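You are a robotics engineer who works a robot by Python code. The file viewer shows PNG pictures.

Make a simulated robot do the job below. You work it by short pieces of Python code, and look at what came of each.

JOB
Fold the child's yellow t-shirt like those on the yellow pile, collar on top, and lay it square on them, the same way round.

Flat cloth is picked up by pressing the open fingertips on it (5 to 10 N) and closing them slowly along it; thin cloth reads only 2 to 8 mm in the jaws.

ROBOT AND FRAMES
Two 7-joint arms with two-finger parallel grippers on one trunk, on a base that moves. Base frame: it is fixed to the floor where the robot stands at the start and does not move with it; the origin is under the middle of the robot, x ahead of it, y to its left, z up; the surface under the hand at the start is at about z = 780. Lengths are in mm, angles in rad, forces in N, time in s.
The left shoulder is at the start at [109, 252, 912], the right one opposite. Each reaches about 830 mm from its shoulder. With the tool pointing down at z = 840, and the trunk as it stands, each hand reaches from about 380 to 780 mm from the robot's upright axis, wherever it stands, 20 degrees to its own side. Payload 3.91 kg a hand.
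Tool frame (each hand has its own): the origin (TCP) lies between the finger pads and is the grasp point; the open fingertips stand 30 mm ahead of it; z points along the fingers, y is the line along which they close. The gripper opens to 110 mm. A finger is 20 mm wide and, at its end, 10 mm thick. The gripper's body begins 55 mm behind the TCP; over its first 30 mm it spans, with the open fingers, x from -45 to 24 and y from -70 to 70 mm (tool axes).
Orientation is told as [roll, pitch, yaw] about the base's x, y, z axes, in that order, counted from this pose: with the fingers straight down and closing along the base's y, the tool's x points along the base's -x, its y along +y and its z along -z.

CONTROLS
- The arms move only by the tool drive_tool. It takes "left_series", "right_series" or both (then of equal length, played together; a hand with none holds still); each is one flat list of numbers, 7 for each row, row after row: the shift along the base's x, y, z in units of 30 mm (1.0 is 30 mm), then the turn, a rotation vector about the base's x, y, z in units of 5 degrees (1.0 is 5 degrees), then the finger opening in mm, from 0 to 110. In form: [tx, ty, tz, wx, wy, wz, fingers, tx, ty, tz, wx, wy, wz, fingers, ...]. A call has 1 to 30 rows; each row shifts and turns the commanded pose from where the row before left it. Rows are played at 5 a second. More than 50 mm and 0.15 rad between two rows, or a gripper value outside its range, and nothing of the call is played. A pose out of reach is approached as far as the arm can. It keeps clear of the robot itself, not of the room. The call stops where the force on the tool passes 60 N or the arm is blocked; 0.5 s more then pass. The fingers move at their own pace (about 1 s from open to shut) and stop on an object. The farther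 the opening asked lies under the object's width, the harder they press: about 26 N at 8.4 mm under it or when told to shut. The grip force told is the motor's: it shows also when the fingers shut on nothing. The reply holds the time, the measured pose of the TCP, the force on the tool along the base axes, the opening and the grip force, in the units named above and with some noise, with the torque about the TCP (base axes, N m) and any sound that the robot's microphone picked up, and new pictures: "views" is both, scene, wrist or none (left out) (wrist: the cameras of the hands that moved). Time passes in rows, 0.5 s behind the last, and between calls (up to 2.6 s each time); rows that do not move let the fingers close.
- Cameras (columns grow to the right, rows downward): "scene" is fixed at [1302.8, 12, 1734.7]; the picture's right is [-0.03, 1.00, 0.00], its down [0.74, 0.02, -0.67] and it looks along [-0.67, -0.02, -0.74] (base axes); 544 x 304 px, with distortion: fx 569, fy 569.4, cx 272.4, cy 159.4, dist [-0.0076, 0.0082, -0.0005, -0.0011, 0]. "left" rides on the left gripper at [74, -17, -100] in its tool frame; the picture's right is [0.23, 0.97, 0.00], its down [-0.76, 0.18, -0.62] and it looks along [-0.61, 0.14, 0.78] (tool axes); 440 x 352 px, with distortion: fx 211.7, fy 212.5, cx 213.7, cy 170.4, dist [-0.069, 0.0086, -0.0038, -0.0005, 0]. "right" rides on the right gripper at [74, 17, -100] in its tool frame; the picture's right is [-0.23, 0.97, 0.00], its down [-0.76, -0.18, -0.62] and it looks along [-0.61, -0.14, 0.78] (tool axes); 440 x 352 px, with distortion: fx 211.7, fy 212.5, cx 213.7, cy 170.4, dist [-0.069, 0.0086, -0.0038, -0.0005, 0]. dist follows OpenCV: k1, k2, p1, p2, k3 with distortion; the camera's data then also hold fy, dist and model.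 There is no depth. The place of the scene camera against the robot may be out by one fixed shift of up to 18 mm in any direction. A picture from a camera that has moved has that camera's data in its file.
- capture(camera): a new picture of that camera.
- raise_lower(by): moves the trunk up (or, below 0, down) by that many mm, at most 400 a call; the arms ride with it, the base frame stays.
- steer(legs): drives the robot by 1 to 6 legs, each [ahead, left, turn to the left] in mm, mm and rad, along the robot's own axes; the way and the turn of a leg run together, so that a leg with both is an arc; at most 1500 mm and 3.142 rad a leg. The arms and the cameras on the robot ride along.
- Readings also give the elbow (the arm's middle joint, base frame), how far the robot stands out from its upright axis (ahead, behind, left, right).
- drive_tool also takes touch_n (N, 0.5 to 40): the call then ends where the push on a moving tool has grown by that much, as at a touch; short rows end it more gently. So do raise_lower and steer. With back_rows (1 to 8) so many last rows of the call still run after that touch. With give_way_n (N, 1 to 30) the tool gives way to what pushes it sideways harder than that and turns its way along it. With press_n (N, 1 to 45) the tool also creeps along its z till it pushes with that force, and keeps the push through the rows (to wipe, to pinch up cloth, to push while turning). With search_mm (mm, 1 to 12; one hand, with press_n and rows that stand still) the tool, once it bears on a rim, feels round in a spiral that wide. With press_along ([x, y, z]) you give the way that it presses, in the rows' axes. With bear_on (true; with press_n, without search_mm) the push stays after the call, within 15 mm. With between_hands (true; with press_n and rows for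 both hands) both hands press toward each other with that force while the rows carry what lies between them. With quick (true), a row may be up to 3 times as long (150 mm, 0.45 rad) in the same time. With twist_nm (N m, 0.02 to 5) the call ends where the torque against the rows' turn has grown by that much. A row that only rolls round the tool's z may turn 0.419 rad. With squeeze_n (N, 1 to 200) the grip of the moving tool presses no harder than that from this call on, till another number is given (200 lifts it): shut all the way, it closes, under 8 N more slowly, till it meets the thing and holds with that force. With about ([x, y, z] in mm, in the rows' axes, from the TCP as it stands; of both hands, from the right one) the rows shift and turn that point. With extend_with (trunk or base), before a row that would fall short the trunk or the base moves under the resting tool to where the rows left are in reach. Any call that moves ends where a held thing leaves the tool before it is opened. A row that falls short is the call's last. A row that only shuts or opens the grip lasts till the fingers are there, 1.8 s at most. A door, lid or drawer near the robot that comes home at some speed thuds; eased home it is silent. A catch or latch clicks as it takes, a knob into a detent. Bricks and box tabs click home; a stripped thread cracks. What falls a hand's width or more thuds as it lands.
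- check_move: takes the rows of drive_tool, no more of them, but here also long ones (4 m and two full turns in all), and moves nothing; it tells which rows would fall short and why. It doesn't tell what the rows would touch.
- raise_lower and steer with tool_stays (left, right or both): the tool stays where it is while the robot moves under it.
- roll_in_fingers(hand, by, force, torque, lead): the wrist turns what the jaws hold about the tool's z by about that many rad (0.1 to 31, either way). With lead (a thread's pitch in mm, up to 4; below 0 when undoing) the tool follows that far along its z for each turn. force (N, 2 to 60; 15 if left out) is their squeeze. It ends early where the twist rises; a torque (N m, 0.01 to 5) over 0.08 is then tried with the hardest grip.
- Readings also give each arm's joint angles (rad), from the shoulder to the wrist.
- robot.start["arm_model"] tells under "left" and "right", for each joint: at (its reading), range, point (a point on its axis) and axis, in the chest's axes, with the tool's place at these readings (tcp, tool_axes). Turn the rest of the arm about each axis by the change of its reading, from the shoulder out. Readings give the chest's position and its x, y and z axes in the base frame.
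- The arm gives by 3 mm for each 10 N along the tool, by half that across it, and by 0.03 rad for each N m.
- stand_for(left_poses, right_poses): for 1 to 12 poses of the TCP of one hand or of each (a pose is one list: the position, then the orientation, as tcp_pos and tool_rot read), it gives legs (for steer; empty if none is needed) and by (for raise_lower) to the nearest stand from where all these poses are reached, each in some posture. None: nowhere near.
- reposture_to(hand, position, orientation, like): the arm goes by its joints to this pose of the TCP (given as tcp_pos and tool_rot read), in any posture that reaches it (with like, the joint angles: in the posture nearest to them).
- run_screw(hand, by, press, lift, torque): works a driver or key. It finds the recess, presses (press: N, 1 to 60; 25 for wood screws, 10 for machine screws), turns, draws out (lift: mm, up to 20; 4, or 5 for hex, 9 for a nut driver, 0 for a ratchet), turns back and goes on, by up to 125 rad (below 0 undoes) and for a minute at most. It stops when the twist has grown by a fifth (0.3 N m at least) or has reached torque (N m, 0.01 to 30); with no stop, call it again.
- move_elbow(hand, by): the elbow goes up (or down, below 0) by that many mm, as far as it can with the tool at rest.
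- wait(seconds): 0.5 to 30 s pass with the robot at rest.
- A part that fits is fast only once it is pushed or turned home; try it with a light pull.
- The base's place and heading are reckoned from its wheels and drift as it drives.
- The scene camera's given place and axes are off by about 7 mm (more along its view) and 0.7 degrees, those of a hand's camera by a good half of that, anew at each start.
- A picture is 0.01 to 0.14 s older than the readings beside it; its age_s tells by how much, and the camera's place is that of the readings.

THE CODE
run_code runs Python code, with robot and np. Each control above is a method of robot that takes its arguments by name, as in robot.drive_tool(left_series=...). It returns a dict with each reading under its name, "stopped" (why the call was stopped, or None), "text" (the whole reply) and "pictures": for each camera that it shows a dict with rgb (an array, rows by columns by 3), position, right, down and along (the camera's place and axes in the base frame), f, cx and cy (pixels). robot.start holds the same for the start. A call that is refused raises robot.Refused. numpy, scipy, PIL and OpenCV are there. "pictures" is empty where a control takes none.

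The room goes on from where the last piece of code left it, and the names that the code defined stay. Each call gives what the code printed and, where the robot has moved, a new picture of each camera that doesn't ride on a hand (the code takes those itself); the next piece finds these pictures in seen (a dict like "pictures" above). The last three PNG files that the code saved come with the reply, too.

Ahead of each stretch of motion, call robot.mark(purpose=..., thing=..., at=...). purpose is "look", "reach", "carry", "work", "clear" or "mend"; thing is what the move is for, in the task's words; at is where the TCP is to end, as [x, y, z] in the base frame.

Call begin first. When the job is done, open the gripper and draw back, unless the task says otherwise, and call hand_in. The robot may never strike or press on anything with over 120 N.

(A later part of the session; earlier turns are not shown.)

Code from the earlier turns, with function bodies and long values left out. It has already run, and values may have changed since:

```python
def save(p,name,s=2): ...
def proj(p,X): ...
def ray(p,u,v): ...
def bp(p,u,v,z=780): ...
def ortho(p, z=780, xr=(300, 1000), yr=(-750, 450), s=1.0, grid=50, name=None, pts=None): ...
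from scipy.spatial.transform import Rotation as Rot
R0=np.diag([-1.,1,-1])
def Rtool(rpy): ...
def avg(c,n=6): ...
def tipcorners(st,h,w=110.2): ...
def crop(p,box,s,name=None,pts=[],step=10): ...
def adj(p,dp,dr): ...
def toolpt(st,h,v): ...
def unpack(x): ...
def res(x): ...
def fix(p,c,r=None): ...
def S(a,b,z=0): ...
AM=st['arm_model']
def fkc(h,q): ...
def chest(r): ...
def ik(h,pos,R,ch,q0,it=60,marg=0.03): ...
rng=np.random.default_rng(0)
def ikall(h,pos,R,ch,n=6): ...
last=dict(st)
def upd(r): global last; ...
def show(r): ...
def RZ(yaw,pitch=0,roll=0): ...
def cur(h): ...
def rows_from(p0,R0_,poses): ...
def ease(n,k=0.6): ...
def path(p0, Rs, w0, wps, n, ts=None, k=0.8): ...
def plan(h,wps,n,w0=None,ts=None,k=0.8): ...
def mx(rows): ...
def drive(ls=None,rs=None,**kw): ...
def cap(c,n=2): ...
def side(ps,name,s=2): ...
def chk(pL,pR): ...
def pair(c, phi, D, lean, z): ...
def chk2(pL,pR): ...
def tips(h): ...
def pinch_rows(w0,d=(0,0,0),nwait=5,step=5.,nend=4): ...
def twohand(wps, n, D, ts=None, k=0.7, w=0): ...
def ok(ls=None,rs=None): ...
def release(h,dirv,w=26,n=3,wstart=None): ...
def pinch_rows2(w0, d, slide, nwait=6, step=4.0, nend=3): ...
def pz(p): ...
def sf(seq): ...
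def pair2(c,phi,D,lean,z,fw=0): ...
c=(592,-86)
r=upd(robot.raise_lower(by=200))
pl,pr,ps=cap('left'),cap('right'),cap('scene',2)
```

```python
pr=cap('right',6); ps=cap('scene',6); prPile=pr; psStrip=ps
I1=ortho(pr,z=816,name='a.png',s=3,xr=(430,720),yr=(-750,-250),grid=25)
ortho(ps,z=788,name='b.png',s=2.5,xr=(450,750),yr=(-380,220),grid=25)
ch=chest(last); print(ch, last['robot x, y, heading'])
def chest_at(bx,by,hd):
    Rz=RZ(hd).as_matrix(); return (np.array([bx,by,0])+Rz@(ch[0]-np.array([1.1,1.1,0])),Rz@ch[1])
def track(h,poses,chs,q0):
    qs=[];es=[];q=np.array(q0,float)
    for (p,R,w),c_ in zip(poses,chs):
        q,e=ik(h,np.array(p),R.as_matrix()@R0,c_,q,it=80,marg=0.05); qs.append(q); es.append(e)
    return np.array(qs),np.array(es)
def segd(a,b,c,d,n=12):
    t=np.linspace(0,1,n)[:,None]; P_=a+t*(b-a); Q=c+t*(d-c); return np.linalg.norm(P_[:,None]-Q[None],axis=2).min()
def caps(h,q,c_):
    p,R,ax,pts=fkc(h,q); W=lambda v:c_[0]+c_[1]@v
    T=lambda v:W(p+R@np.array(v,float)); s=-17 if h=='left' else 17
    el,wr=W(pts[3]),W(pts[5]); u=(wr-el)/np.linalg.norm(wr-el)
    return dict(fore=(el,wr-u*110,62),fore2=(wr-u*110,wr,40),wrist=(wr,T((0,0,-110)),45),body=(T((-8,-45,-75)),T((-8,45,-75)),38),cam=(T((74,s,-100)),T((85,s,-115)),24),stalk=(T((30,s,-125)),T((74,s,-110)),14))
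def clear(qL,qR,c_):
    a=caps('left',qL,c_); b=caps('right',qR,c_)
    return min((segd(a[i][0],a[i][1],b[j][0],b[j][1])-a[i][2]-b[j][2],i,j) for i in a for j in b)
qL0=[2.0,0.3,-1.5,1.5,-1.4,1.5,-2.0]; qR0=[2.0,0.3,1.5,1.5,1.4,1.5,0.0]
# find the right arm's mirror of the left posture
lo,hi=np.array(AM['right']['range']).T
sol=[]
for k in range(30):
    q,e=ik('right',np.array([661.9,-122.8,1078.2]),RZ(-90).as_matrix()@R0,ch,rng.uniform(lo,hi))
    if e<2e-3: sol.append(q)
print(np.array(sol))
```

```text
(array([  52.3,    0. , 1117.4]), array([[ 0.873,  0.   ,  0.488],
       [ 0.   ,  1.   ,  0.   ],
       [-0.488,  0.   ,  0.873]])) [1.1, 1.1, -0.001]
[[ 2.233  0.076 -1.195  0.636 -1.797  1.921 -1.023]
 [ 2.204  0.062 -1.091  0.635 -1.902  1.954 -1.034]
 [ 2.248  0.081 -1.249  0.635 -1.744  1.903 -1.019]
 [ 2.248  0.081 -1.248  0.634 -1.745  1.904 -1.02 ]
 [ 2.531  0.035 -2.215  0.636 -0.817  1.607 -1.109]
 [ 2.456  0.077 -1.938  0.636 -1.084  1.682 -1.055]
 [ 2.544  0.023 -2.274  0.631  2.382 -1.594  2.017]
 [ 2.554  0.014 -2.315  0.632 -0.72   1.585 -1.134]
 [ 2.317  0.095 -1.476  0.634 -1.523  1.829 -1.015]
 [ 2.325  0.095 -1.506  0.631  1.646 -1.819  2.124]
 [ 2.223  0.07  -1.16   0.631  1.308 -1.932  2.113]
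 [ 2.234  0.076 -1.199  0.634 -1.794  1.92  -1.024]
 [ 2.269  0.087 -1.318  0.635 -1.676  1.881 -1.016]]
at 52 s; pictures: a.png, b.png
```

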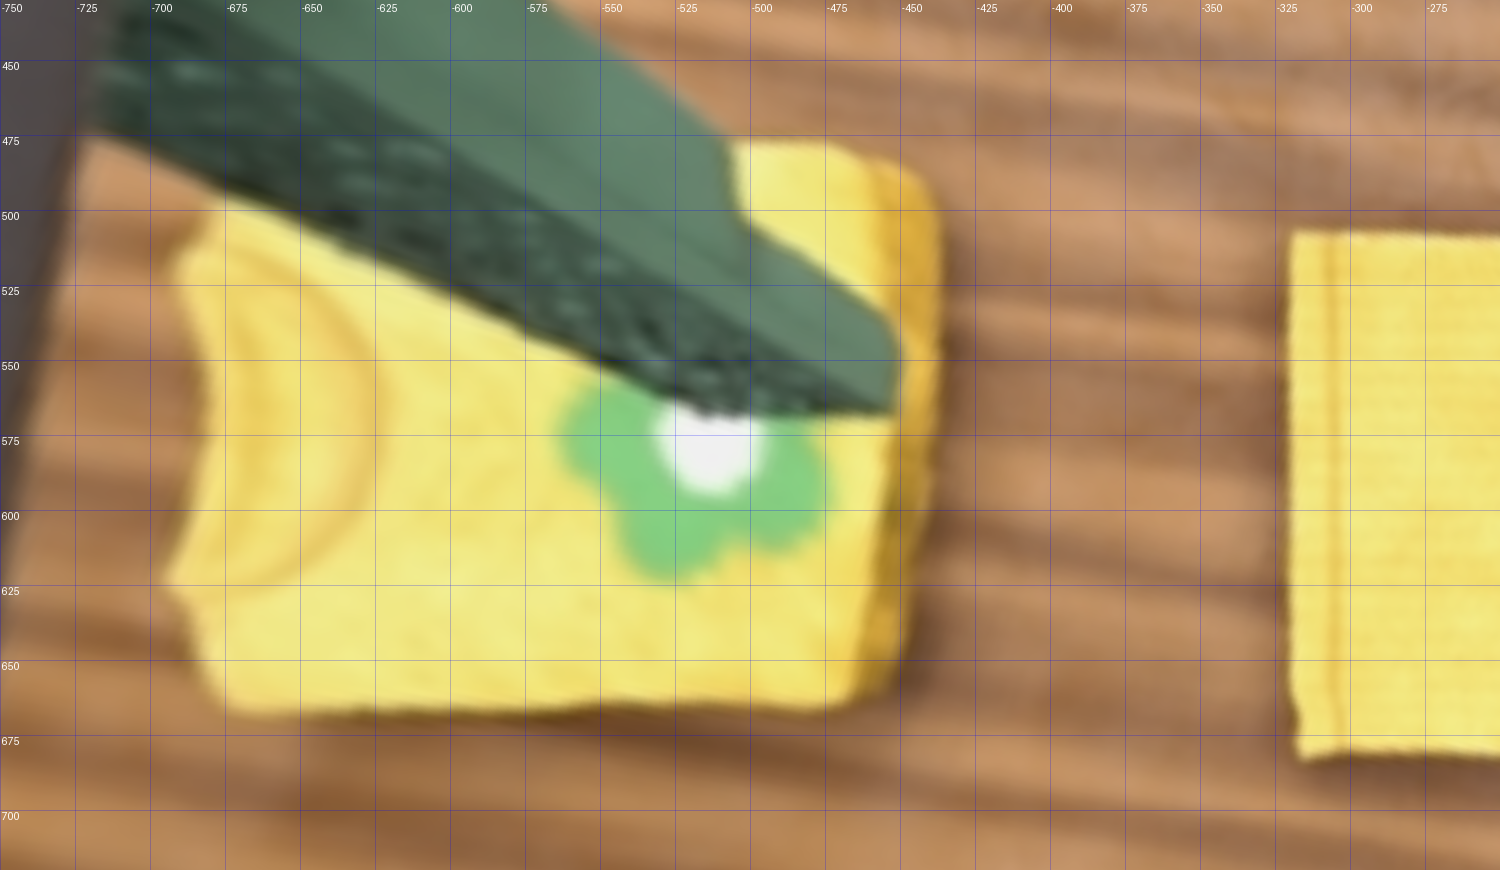

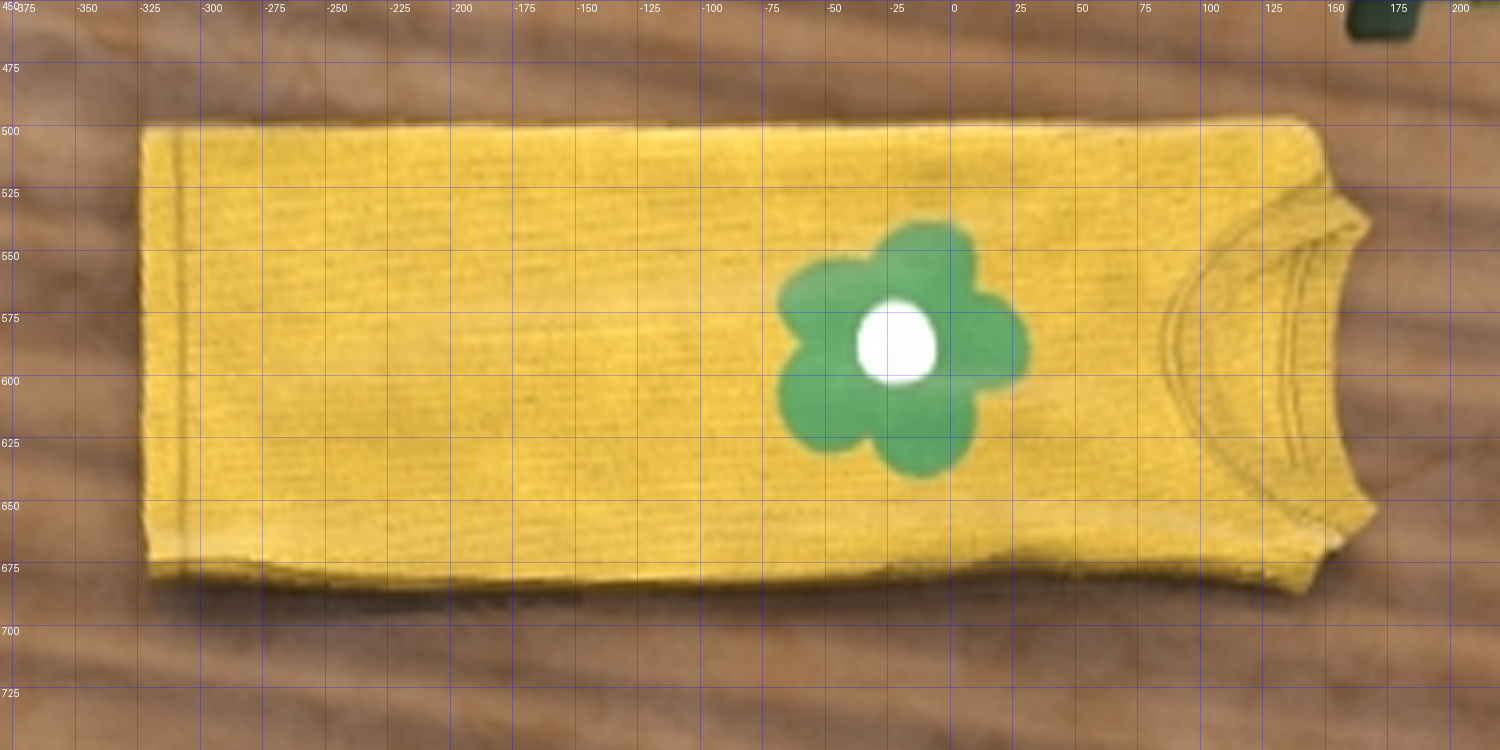

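```python
def relseq(c1,p1,c2,p2,lean,fw=0,D=150):
    # pick at c1 with direction p1, place at c2 with direction p2 (all in the robot's own axes)
    c1=np.array(c1,float); c2=np.array(c2,float)
    e2=np.array([np.cos(np.radians(p2-90)),np.sin(np.radians(p2-90))])
    seq=[pair2(c1,p1,D,lean,900),pair2(c1,p1,D,lean,815),pair2(c1,p1,D,lean,950,fw/2),pair2(c1,p1,D,lean,1075,fw)]
    for t in np.linspace(0,1,7)[1:]: seq.append(pair2(c1+(c2-e2*110-c1)*t,p1+(p2-p1)*t,D,lean,1095,fw))
    seq+=[pair2(c2,p2,D,lean,970,fw/2),pair2(c2+e2*110,p2,D,lean,855)]
    return seq
qL=last['left_joint angles']; qRb=last['right_joint angles']; qRa=[2.3,0.4,-1.5,1.2,-1.4,1.7,-0.8]
def evalseq(seq,qR,verbose=False):
    chs=[ch]*len(seq)
    a,ea=track('left',[s[0] for s in seq],chs,qL); b,eb=track('right',[s[1] for s in seq],chs,qR)
    cl=[clear(x_,y_,ch) for x_,y_ in zip(a,b)]
    if verbose:
        for i in range(len(seq)): print(i,a[i].round(2),round(ea[i],3),b[i].round(2),round(eb[i],3),round(cl[i][0]),cl[i][1:])
    return ea.max().round(3),eb.max().round(3),min(cl)
for name,qR in(('present',qRb),('other',qRa)):
  for c1,p1,c2,p2 in(((500,0),0,(500,0),178),((470,-60),15,(470,-60),160),((450,-120),15,(450,-120),160),((470,0),25,(470,-50),155)):
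    print(name,c1,p1,c2,p2,evalseq(relseq(c1,p1,c2,p2,14),qR))
evalseq(relseq((490,0),15,(490,0),160,14),qRa,True)
```

```text
present (500, 0) 0 (500, 0) 178 (np.float64(0.0), np.float64(0.814), (np.float64(-7.288341404657288), 'cam', 'cam'))
present (470, -60) 15 (470, -60) 160 (np.float64(0.001), np.float64(0.552), (np.float64(-8.298205980705845), 'cam', 'cam'))
present (450, -120) 15 (450, -120) 160 (np.float64(0.0), np.float64(0.378), (np.float64(-7.39781304920578), 'cam', 'cam'))
present (470, 0) 25 (470, -50) 155 (np.float64(0.001), np.float64(0.552), (np.float64(-7.334975967311117), 'cam', 'cam'))
other (500, 0) 0 (500, 0) 178 (np.float64(0.0), np.float64(0.075), (np.float64(-20.21619869766607), 'cam', 'cam'))
other (470, -60) 15 (470, -60) 160 (np.float64(0.001), np.float64(0.001), (np.float64(-7.465641522725896), 'cam', 'cam'))
other (450, -120) 15 (450, -120) 160 (np.float64(0.0), np.float64(0.001), (np.float64(-7.39780728411985), 'cam', 'cam'))
other (470, 0) 25 (470, -50) 155 (np.float64(0.001), np.float64(0.001), (np.float64(-7.483098159305868), 'cam', 'cam'))
0 [ 1.99  0.12 -1.49  1.07 -1.45  1.68 -1.92] 0.001 [ 2.15  0.35 -1.71  2.08 -1.82  1.42  1.51] 0.0 -7 ('cam', 'cam')
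1 [ 1.87  0.1  -1.55  1.   -1.52  1.56 -1.98] 0.001 [ 2.01  0.32 -1.84  2.03 -2.02  1.32  1.54] 0.001 -7 ('cam', 'cam')
2 [ 2.07  0.12 -1.45  1.07 -1.41  1.75 -1.9 ] 0.0 [ 2.23  0.35 -1.63  2.08 -1.69  1.47  1.48] 0.0 -7 ('cam', 'cam')
3 [ 2.26  0.06 -1.37  0.92 -1.31  1.94 -1.92] 0.0 [ 2.43  0.35 -1.45  1.97 -1.41  1.61  1.38] 0.0 -7 ('cam', 'cam')
4 [ 2.27  0.19 -1.33  1.15 -1.25  1.86 -1.39] 0.0 [ 2.39  0.52 -1.36  2.   -1.36  1.62  0.85] 0.0 -7 ('cam', 'cam')
5 [ 2.28  0.31 -1.33  1.42 -1.23  1.73 -0.84] 0.0 [ 2.31  0.63 -1.3   1.96 -1.3   1.63  0.28] 0.0 -7 ('cam', 'cam')
6 [ 2.32  0.38 -1.36  1.65 -1.25  1.61 -0.27] 0.0 [ 2.25  0.66 -1.26  1.83 -1.25  1.7  -0.27] 0.0 -7 ('cam', 'cam')
7 [ 2.4   0.36 -1.41  1.81 -1.29  1.52  0.31] 0.0 [ 2.21  0.61 -1.23  1.66 -1.23  1.8  -0.79] 0.0 -7 ('cam', 'cam')
8 [ 2.49  0.25 -1.46  1.86 -1.31  1.49  0.88] 0.0 [ 2.2   0.52 -1.23  1.49 -1.24  1.92 -1.27] 0.0 -7 ('cam', 'cam')
9 [ 2.59  0.07 -1.51  1.79 -1.3   1.5   1.39] 0.0 [ 2.28  0.43 -1.35  1.36 -1.2   1.96 -1.74] 0.0 -7 ('cam', 'cam')
10 [ 2.4   0.37 -1.74  2.09 -1.58  1.33  1.37] 0.0 [ 2.11  0.15 -1.46  1.11 -1.36  1.75 -1.8 ] 0.0 -7 ('cam', 'cam')
11 [ 2.22  0.65 -1.96  2.12 -1.87  1.16  1.19] 0.0 [ 1.96 -0.35 -1.57  0.31 -1.44  1.59 -2.14] 0.04 -14 ('cam', 'cam')
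at 52 s; pictures: none, as the robot has not moved
```

```python
def pairT(c,phi,D,lean,zt,fw=0,roll=0):
    # fingertips D apart about c at height zt; lean: outward; fw: extra lean of the fingers ahead; roll: about the ridge
    e=np.array([np.cos(np.radians(phi)),np.sin(np.radians(phi)),0]); c=np.array([c[0],c[1],zt]); F=RZ(0,-fw)
    Rl=F*RZ(phi)*RZ(0,0,roll)*RZ(0,lean); Rr_=F*RZ(phi)*RZ(0,0,roll)*RZ(0,-lean)*RZ(-180)
    return tuple((c+s*e*D/2-30*(R.as_matrix()@R0)[:,2],R,0) for s,R in((1,Rl),(-1,Rr_)))
def fullseq(cx,cy1,cx2,cy2,fw,p1=0,p2=178,lean=15,D=155):
    c1=np.array([cx,cy1]); c2=np.array([cx2,cy2]); e2=np.array([np.cos(np.radians(p2-90)),np.sin(np.radians(p2-90))])
    seq=[pairT(c1,p1,D,lean,870),pairT(c1,p1,D,lean,785),pairT(c1,p1,D,lean,920,fw/2),pairT(c1,p1,D,lean,1045,fw)]
    for t in np.linspace(0,1,7)[1:]: seq.append(pairT(c1+(c2-e2*240-c1)*t,p1+(p2-p1)*t,D,lean,1065,fw))
    seq+=[pairT(c2-e2*120,p2,D,lean,940,fw/2),pairT(c2,p2,D,lean,828)]
    return seq
M=np.diag([1.,-1,1])
def mirror(p): return (M@p[0],Rot.from_matrix(M@p[1].as_matrix()@M),0)
def chkL(poses):
    return robot.check_move(left_series=rows_from(*cur('left'),poses))['text'][:170]
for args in((480,0,480,20,0),(480,0,480,20,8),(460,0,460,40,8),(480,30,480,60,8),(500,30,490,60,10)):
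    seq=fullseq(*args); print(args,evalseq(seq,qRa))
    print('  L:',chkL([s[0] for s in seq])); print('  R:',chkL([mirror(s[1]) for s in seq]))
```

```text
(480, 0, 480, 20, 0) (np.float64(0.066), np.float64(0.001), (np.float64(15.94804045272707), 'cam', 'cam'))
  L: left hand would fall short: row 10, 11 (row 10: the arm would meet the robot's body; short by 52.0 mm and 0.349 rad; another posture of the arm reaches the last pose; wit
  R: every row is in reach
(480, 0, 480, 20, 8) (np.float64(0.07), np.float64(0.001), (np.float64(17.64671193421161), 'cam', 'cam'))
  L: left hand would fall short: row 10, 11 (row 10: the arm would meet the robot's body; short by 57.0 mm and 0.367 rad; another posture of the arm reaches the last pose; wit
  R: every row is in reach
(460, 0, 460, 40, 8) (np.float64(0.001), np.float64(0.001), (np.float64(17.591387610252454), 'cam', 'cam'))
  L: left hand would fall short: row 10, 11 (row 10: the arm would meet the robot's body; short by 38.0 mm and 0.244 rad; another posture of the arm reaches the last pose; wit
  R: every row is in reach
(480, 30, 480, 60, 8) (np.float64(0.0), np.float64(0.001), (np.float64(17.785156566707556), 'cam', 'cam'))
  L: left hand would fall short: row 10, 11 (row 10: the arm would meet the robot's body; short by 20.0 mm and 0.122 rad; another posture of the arm reaches the last pose; wit
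  R: every row is in reach
(500, 30, 490, 60, 10) (np.float64(0.0), np.float64(0.001), (np.float64(17.77877817510152), 'cam', 'cam'))
  L: left hand would fall short: row 10, 11 (row 10: the arm would meet the robot's body; short by 26.0 mm and 0.157 rad; another posture of the arm reaches the last pose; wit
  R: every row is in reach
at 52 s; pictures: scene
```

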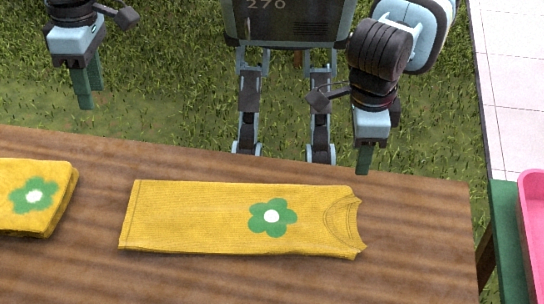

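```python
for p2 in(165,178,188):
  for cx2,cy2 in((470,80),(470,110),(500,80),(450,110)):
    for fw in(0,6):
        seq=fullseq(475,20,cx2,cy2,fw,p2=p2); ev=evalseq(seq,qRa)
        print(p2,cx2,cy2,fw,ev[0],ev[1],'| L:',chkL([s[0] for s in seq])[27:110],'| R:',chkL([mirror(s[1]) for s in seq])[27:110])
```

```text
165 470 80 0 0.001 0.001 | L:  | R: 
165 470 80 6 0.0 0.001 | L:  | R: 
165 470 110 0 0.001 0.001 | L:  | R: 
165 470 110 6 0.0 0.001 | L:  | R: 
165 500 80 0 0.001 0.001 | L:  | R: 
165 500 80 6 0.0 0.001 | L:  | R: 
165 450 110 0 0.001 0.001 | L:  | R: 
165 450 110 6 0.0 0.001 | L:  | R: 
178 470 80 0 0.001 0.001 | L:  row 10 (row 10: the arm would meet the robot's body; short by 6.0 mm and 0.035 rad | R: 
178 470 80 6 0.0 0.001 | L:  row 10 (row 10: the arm would meet the robot's body; short by 6.0 mm and 0.035 rad | R: 
178 470 110 0 0.001 0.031 | L:  | R:  row 12 (row 12: the arm would meet the robot's body; short by 38.0 mm and 0.0 rad;
178 470 110 6 0.0 0.031 | L:  | R:  row 12 (row 12: the arm would meet the robot's body; short by 31.0 mm and 0.017 ra
178 500 80 0 0.001 0.044 | L:  row 10 (row 10: the arm would meet the robot's body; short by 7.0 mm and 0.052 rad | R:  row 12 (row 12: the arm would meet the robot's body; short by 45.0 mm and 0.0 rad;
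178 500 80 6 0.0 0.044 | L:  row 10 (row 10: the arm would meet the robot's body; short by 6.0 mm and 0.035 rad | R:  row 12 (row 12: the arm would meet the robot's body; short by 40.0 mm and 0.017 ra
178 450 110 0 0.001 0.001 | L:  | R:  row 12 (row 12: the arm would meet the robot's body; short by 10.0 mm and 0.0 rad;
178 450 110 6 0.0 0.001 | L:  | R:  row 12 (row 12: the arm would meet the robot's body; short by 11.0 mm and 0.0 rad;
188 470 80 0 0.001 0.016 | L:  row 10, 11 (row 10: the arm would meet the robot's body; short by 22.0 mm and 0.15 | R:  row 12 (row 12: the arm would meet the robot's body; short by 31.0 mm and 0.0 rad;
188 470 80 6 0.001 0.016 | L:  row 10, 11 (row 10: the arm would meet the robot's body; short by 21.0 mm and 0.15 | R:  row 12 (row 12: the arm would meet the robot's body; short by 30.0 mm and 0.017 ra
188 470 110 0 0.001 0.074 | L:  | R:  row 12 (row 12: the arm would meet the robot's body; short by 82.0 mm and 0.0 rad;
188 470 110 6 0.0 0.074 | L:  | R:  row 12 (row 12: the arm would meet the robot's body; short by 72.0 mm and 0.035 ra
188 500 80 0 0.001 0.08 | L:  row 10, 11 (row 10: the arm would meet the robot's body; short by 26.0 mm and 0.19 | R:  row 12 (row 12: the arm would meet the robot's body; short by 96.0 mm and 0.0 rad;
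188 500 80 6 0.001 0.08 | L:  row 10, 11 (row 10: the arm would meet the robot's body; short by 24.0 mm and 0.17 | R:  row 12 (row 12: the arm would meet the robot's body; short by 81.0 mm and 0.035 ra
188 450 110 0 0.001 0.035 | L:  | R:  row 12 (row 12: the arm would meet the robot's body; short by 51.0 mm and 0.0 rad;
188 450 110 6 0.0 0.035 | L:  | R:  row 12 (row 12: the arm would meet the robot's body; short by 41.0 mm and 0.017 ra
at 52 s; pictures: scene
```

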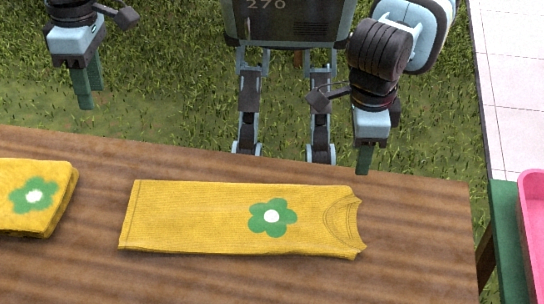

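```python
robot.mark(purpose='reach',thing="middle of the folded strip of the yellow t-shirt",at=[507.,-86.,815.])
r=upd(robot.steer(legs=[[116,-107,0]])); show(r); print(r['robot x, y, heading'],r['chest position'])
cS=(592.5,-86)
pre=pairT(cS,0,165,15,890)
try:
    r=upd(robot.reposture_to(hand='right',position=[float(v) for v in pre[1][0]],orientation=[float(v) for v in pre[1][1].as_euler('xyz')],like=[2.15,0.35,-1.65,2.08,-1.75,1.42,1.5])); show(r)
except robot.Refused as e: print('refused',e)
```

```text
t 54.0 stopped None
left [778.8, 10.8, 1078.9] [-0.2 -0.1 89.5] F [0.0, -0.1, 0.1] w 46.9 0.0 q [2.327, 0.096, -1.506, 0.637, -1.497, 1.817, -1.018]
right [744.1, -415.8, 1173.0] [  9.5   0.1 -90.3] F [-0.1, 0.0, 0.1] w 45.6 0.3 q [-0.592, 2.564, 1.52, 1.019, -1.412, 1.801, -1.115]
[115.6, -105.9, -0.01] [168.3, -109.0, 1117.5]
t 61.0 stopped None
left [778.6, 11.1, 1079.4] [-0.3 -0.1 89.6] F [0.1, -0.4, 0.2] w 46.9 0.1 q [2.327, 0.096, -1.499, 0.635, -1.503, 1.82, -1.018]
right [502.6, -86.1, 919.2] [   0.2   15.1 -179.9] F [0.1, -0.2, 0.4] w 45.6 0.0 q [2.08, 0.166, -1.585, 2.047, -1.829, 1.641, 1.869]
at 61 s; pictures: scene
```

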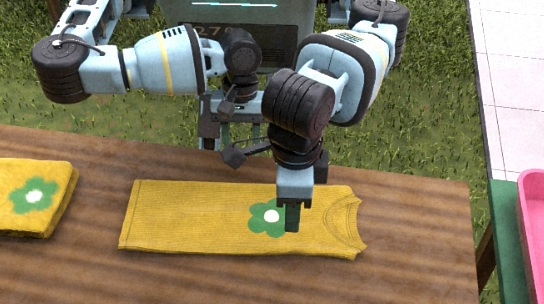

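```python
pl,pr,ps=cap('left',3),cap('right',3),cap('scene',3)
ortho(pr,z=788,name='a.png',s=2.5,xr=(450,750),yr=(-380,220),grid=25)
ortho(pl,z=788,name='b.png',s=2.5,xr=(450,750),yr=(-380,220),grid=25)
crop(ps,(160,40,400,280),5,'c.png',tips('left')+tips('right'))
print(last['right_elbow'],last['left_elbow'])
```

```text
[516.9, -388.1, 1106.9] [510.0, 144.1, 1191.0]
at 61 s; pictures: a.png, b.png, c.png
```

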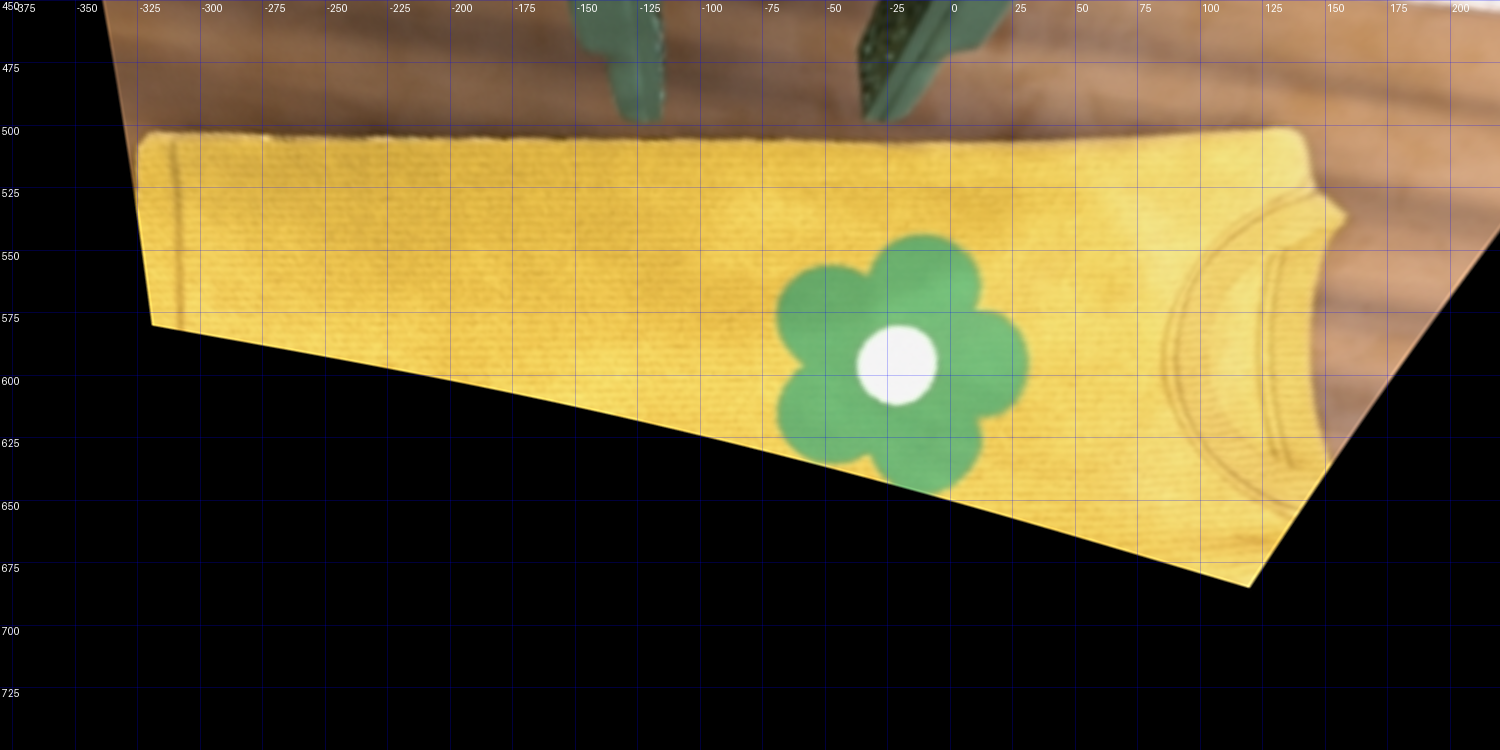

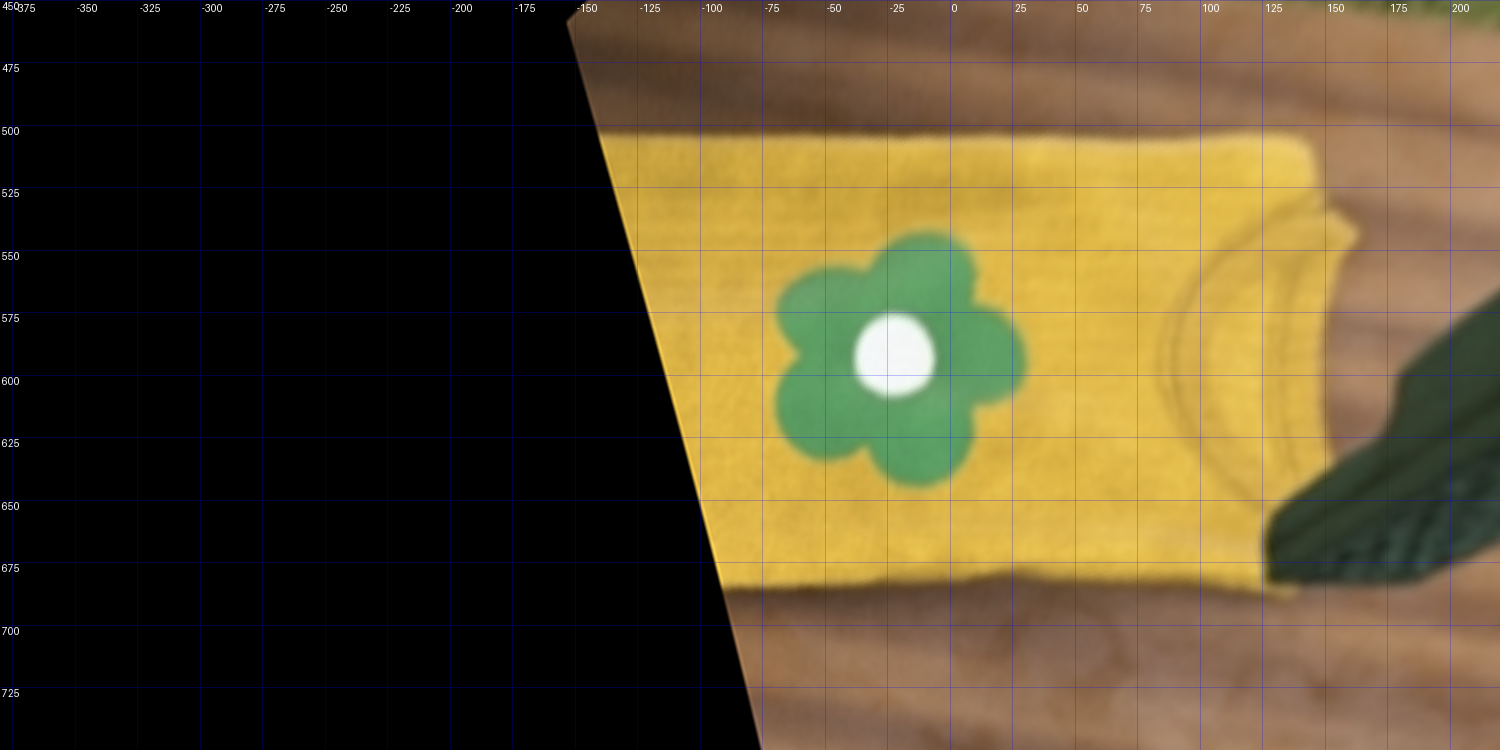

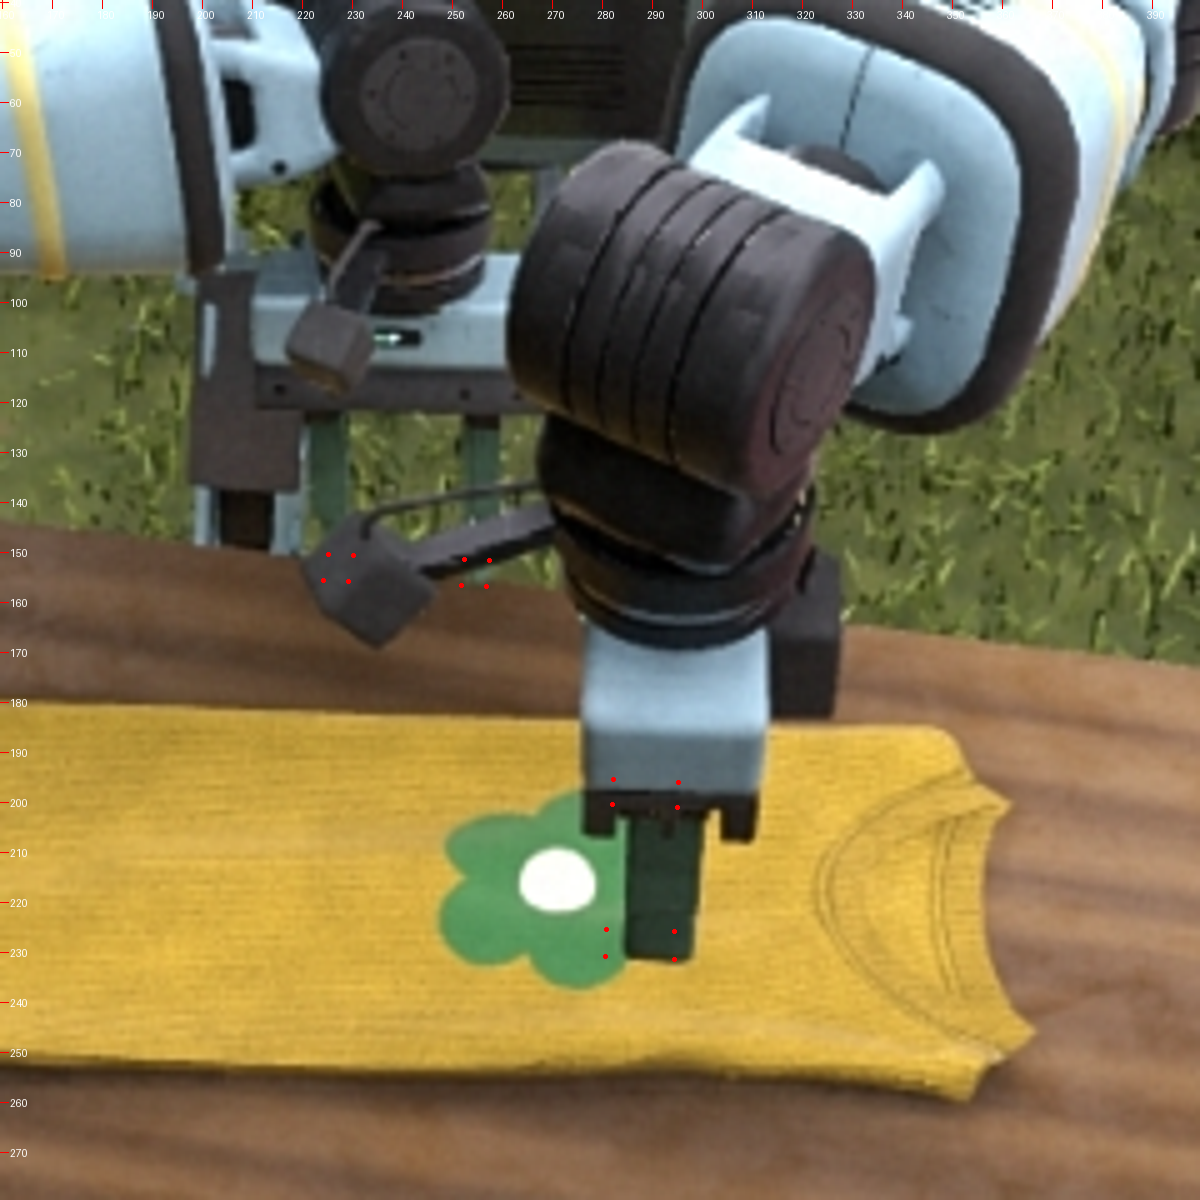

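```python
cS=(595.5,-85); DS=152
hv=pairT(cS,0,DS,15,803); mid=pairT(cS,0,DS+40,15,860)
def simulate(ls,rs):
    out={}
    c_=chest(last)
    for h,s in(('left',ls),('right',rs)):
        p,R=cur(h); poses=[]
        for row in np.array(s).reshape(-1,7):
            p=p+row[:3]*30; R=Rot.from_rotvec(np.radians(row[3:6]*5))*R; poses.append((p,R,0))
        out[h]=track(h,poses,[c_]*len(poses),last[h+'_joint angles'])
    cl=[clear(a,b,c_) for a,b in zip(out['left'][0],out['right'][0])]
    print('ik err',out['left'][1].max().round(3),out['right'][1].max().round(3),'clear',[int(c[0]) for c in cl],min(cl)[1:])
ls=plan('left',[(mid[0][0]+[0,12,0],RZ(14)*RZ(0,13),50),(hv[0][0],hv[0][1],50)],18,k=0.6)
rs=plan('right',[(hv[1][0],hv[1][1],50)],18,k=0.9)
simulate(ls,rs)
if ok(ls,rs): r=drive(ls,rs)
pl,pr,ps=cap('left',2),cap('right',2),cap('scene',2)
side([pl,pr],'a.png')
ortho(pl,z=790,name='b.png',s=3.5,xr=(540,750),yr=(-220,60),grid=25,pts=tips('left'))
ortho(pr,z=790,name='c.png',s=3.5,xr=(440,650),yr=(-220,60),grid=25,pts=tips('right'))
```

```text
ik err 0.001 0.0 clear [146, 149, 151, 152, 150, 144, 131, 115, 99, 84, 70, 57, 46, 36, 28, 21, 17, 14] ('cam', 'cam')
[(np.float64(21.1), np.float64(0.124)), (np.float64(7.3), np.float64(0.0))] every row is in reach
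t 65.0 stopped None
left [678.8, -84.8, 831.6] [-0.1 15.1  0. ] F [0.2, 0.0, 0.2] w 50.0 0.0 q [1.899, 0.073, -1.545, 0.965, -1.522, 1.642, -2.243]
right [511.6, -84.7, 831.6] [  -0.1   15.  -180. ] F [0.0, -0.3, 0.0] w 48.6 0.2 q [1.95, 0.161, -1.742, 1.977, -2.019, 1.518, 1.857]
at 65 s; pictures: scene, a.png, b.png, c.png
```

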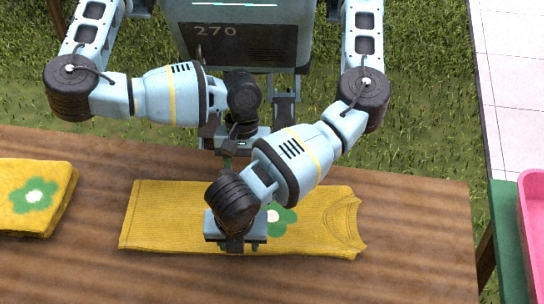

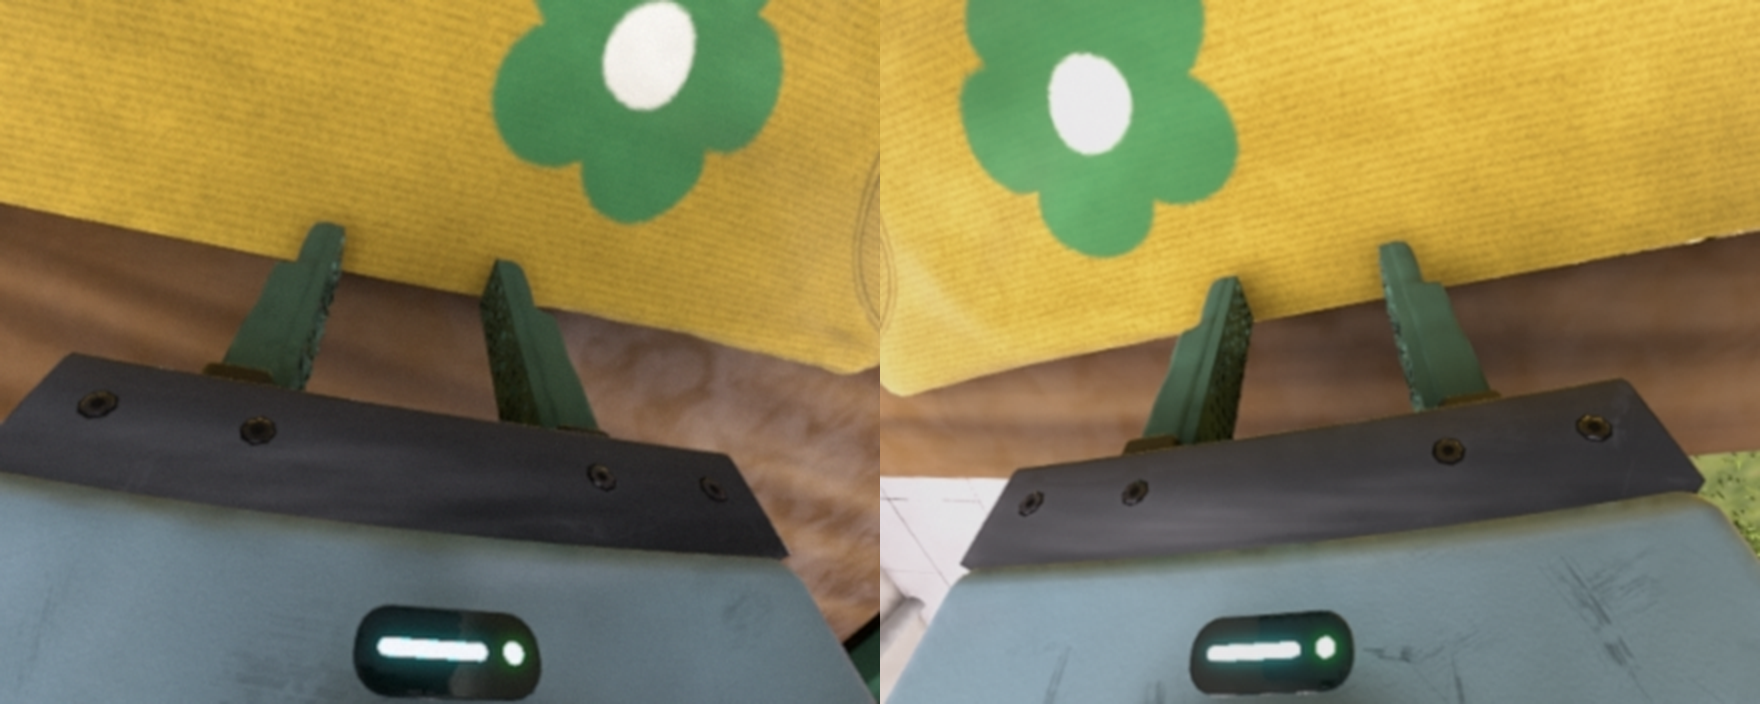

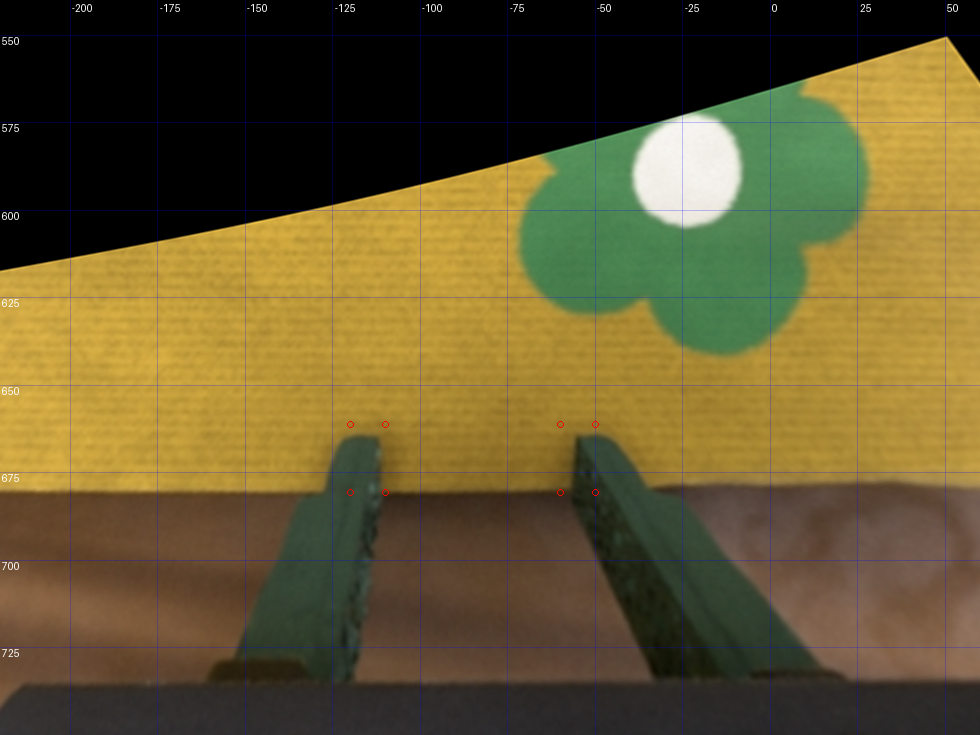

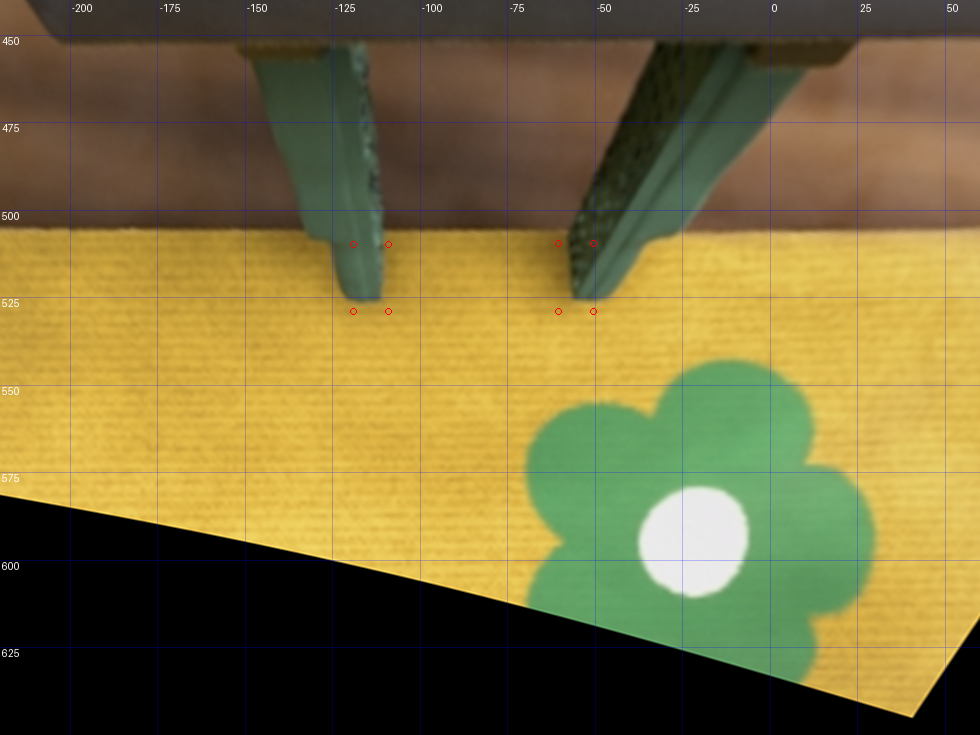

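```python
def pinch_rows3(w0,d,nwait=8,step=4.,nend=3):
    d=np.array(d,float)/30; rows=[]
    for i in range(nwait): rows+=list(d/3 if i<3 else 0*d)+[0,0,0,w0]
    w=w0; s=1
    while w>0:
        w=w-step if w-step>=10 else 0
        rows+=[0,0,-0.002,0,0,0,w]
    for i in range(nend): rows+=[0,0,0,0,0,0,0]
    return [float(v) for v in rows]
ls=pinch_rows3(50,(-6,-1,-13)); rs=pinch_rows3(50,(1,0,-12))
r=drive(ls,rs,press_n=7,press_along=[0,0,-1])
pl,pr,ps=cap('left'),cap('right'),cap('scene')
side([pl,pr],'a.png'); side([ps],'b.png',3)
```

```text
t 76.4 stopped None
left [673.3, -86.1, 812.4] [ 0.3 14.8 -0.1] F [-0.1, 0.5, 7.0] w 6.5 14.2 q [1.869, 0.072, -1.56, 0.972, -1.541, 1.614, -2.238]
right [512.0, -83.7, 813.9] [ -0.2  15.1 179.8] F [0.0, -0.2, 6.8] w 3.7 25.9 q [1.916, 0.155, -1.766, 1.957, -2.063, 1.497, 1.859]
at 76 s; pictures: scene, a.png, b.png
```

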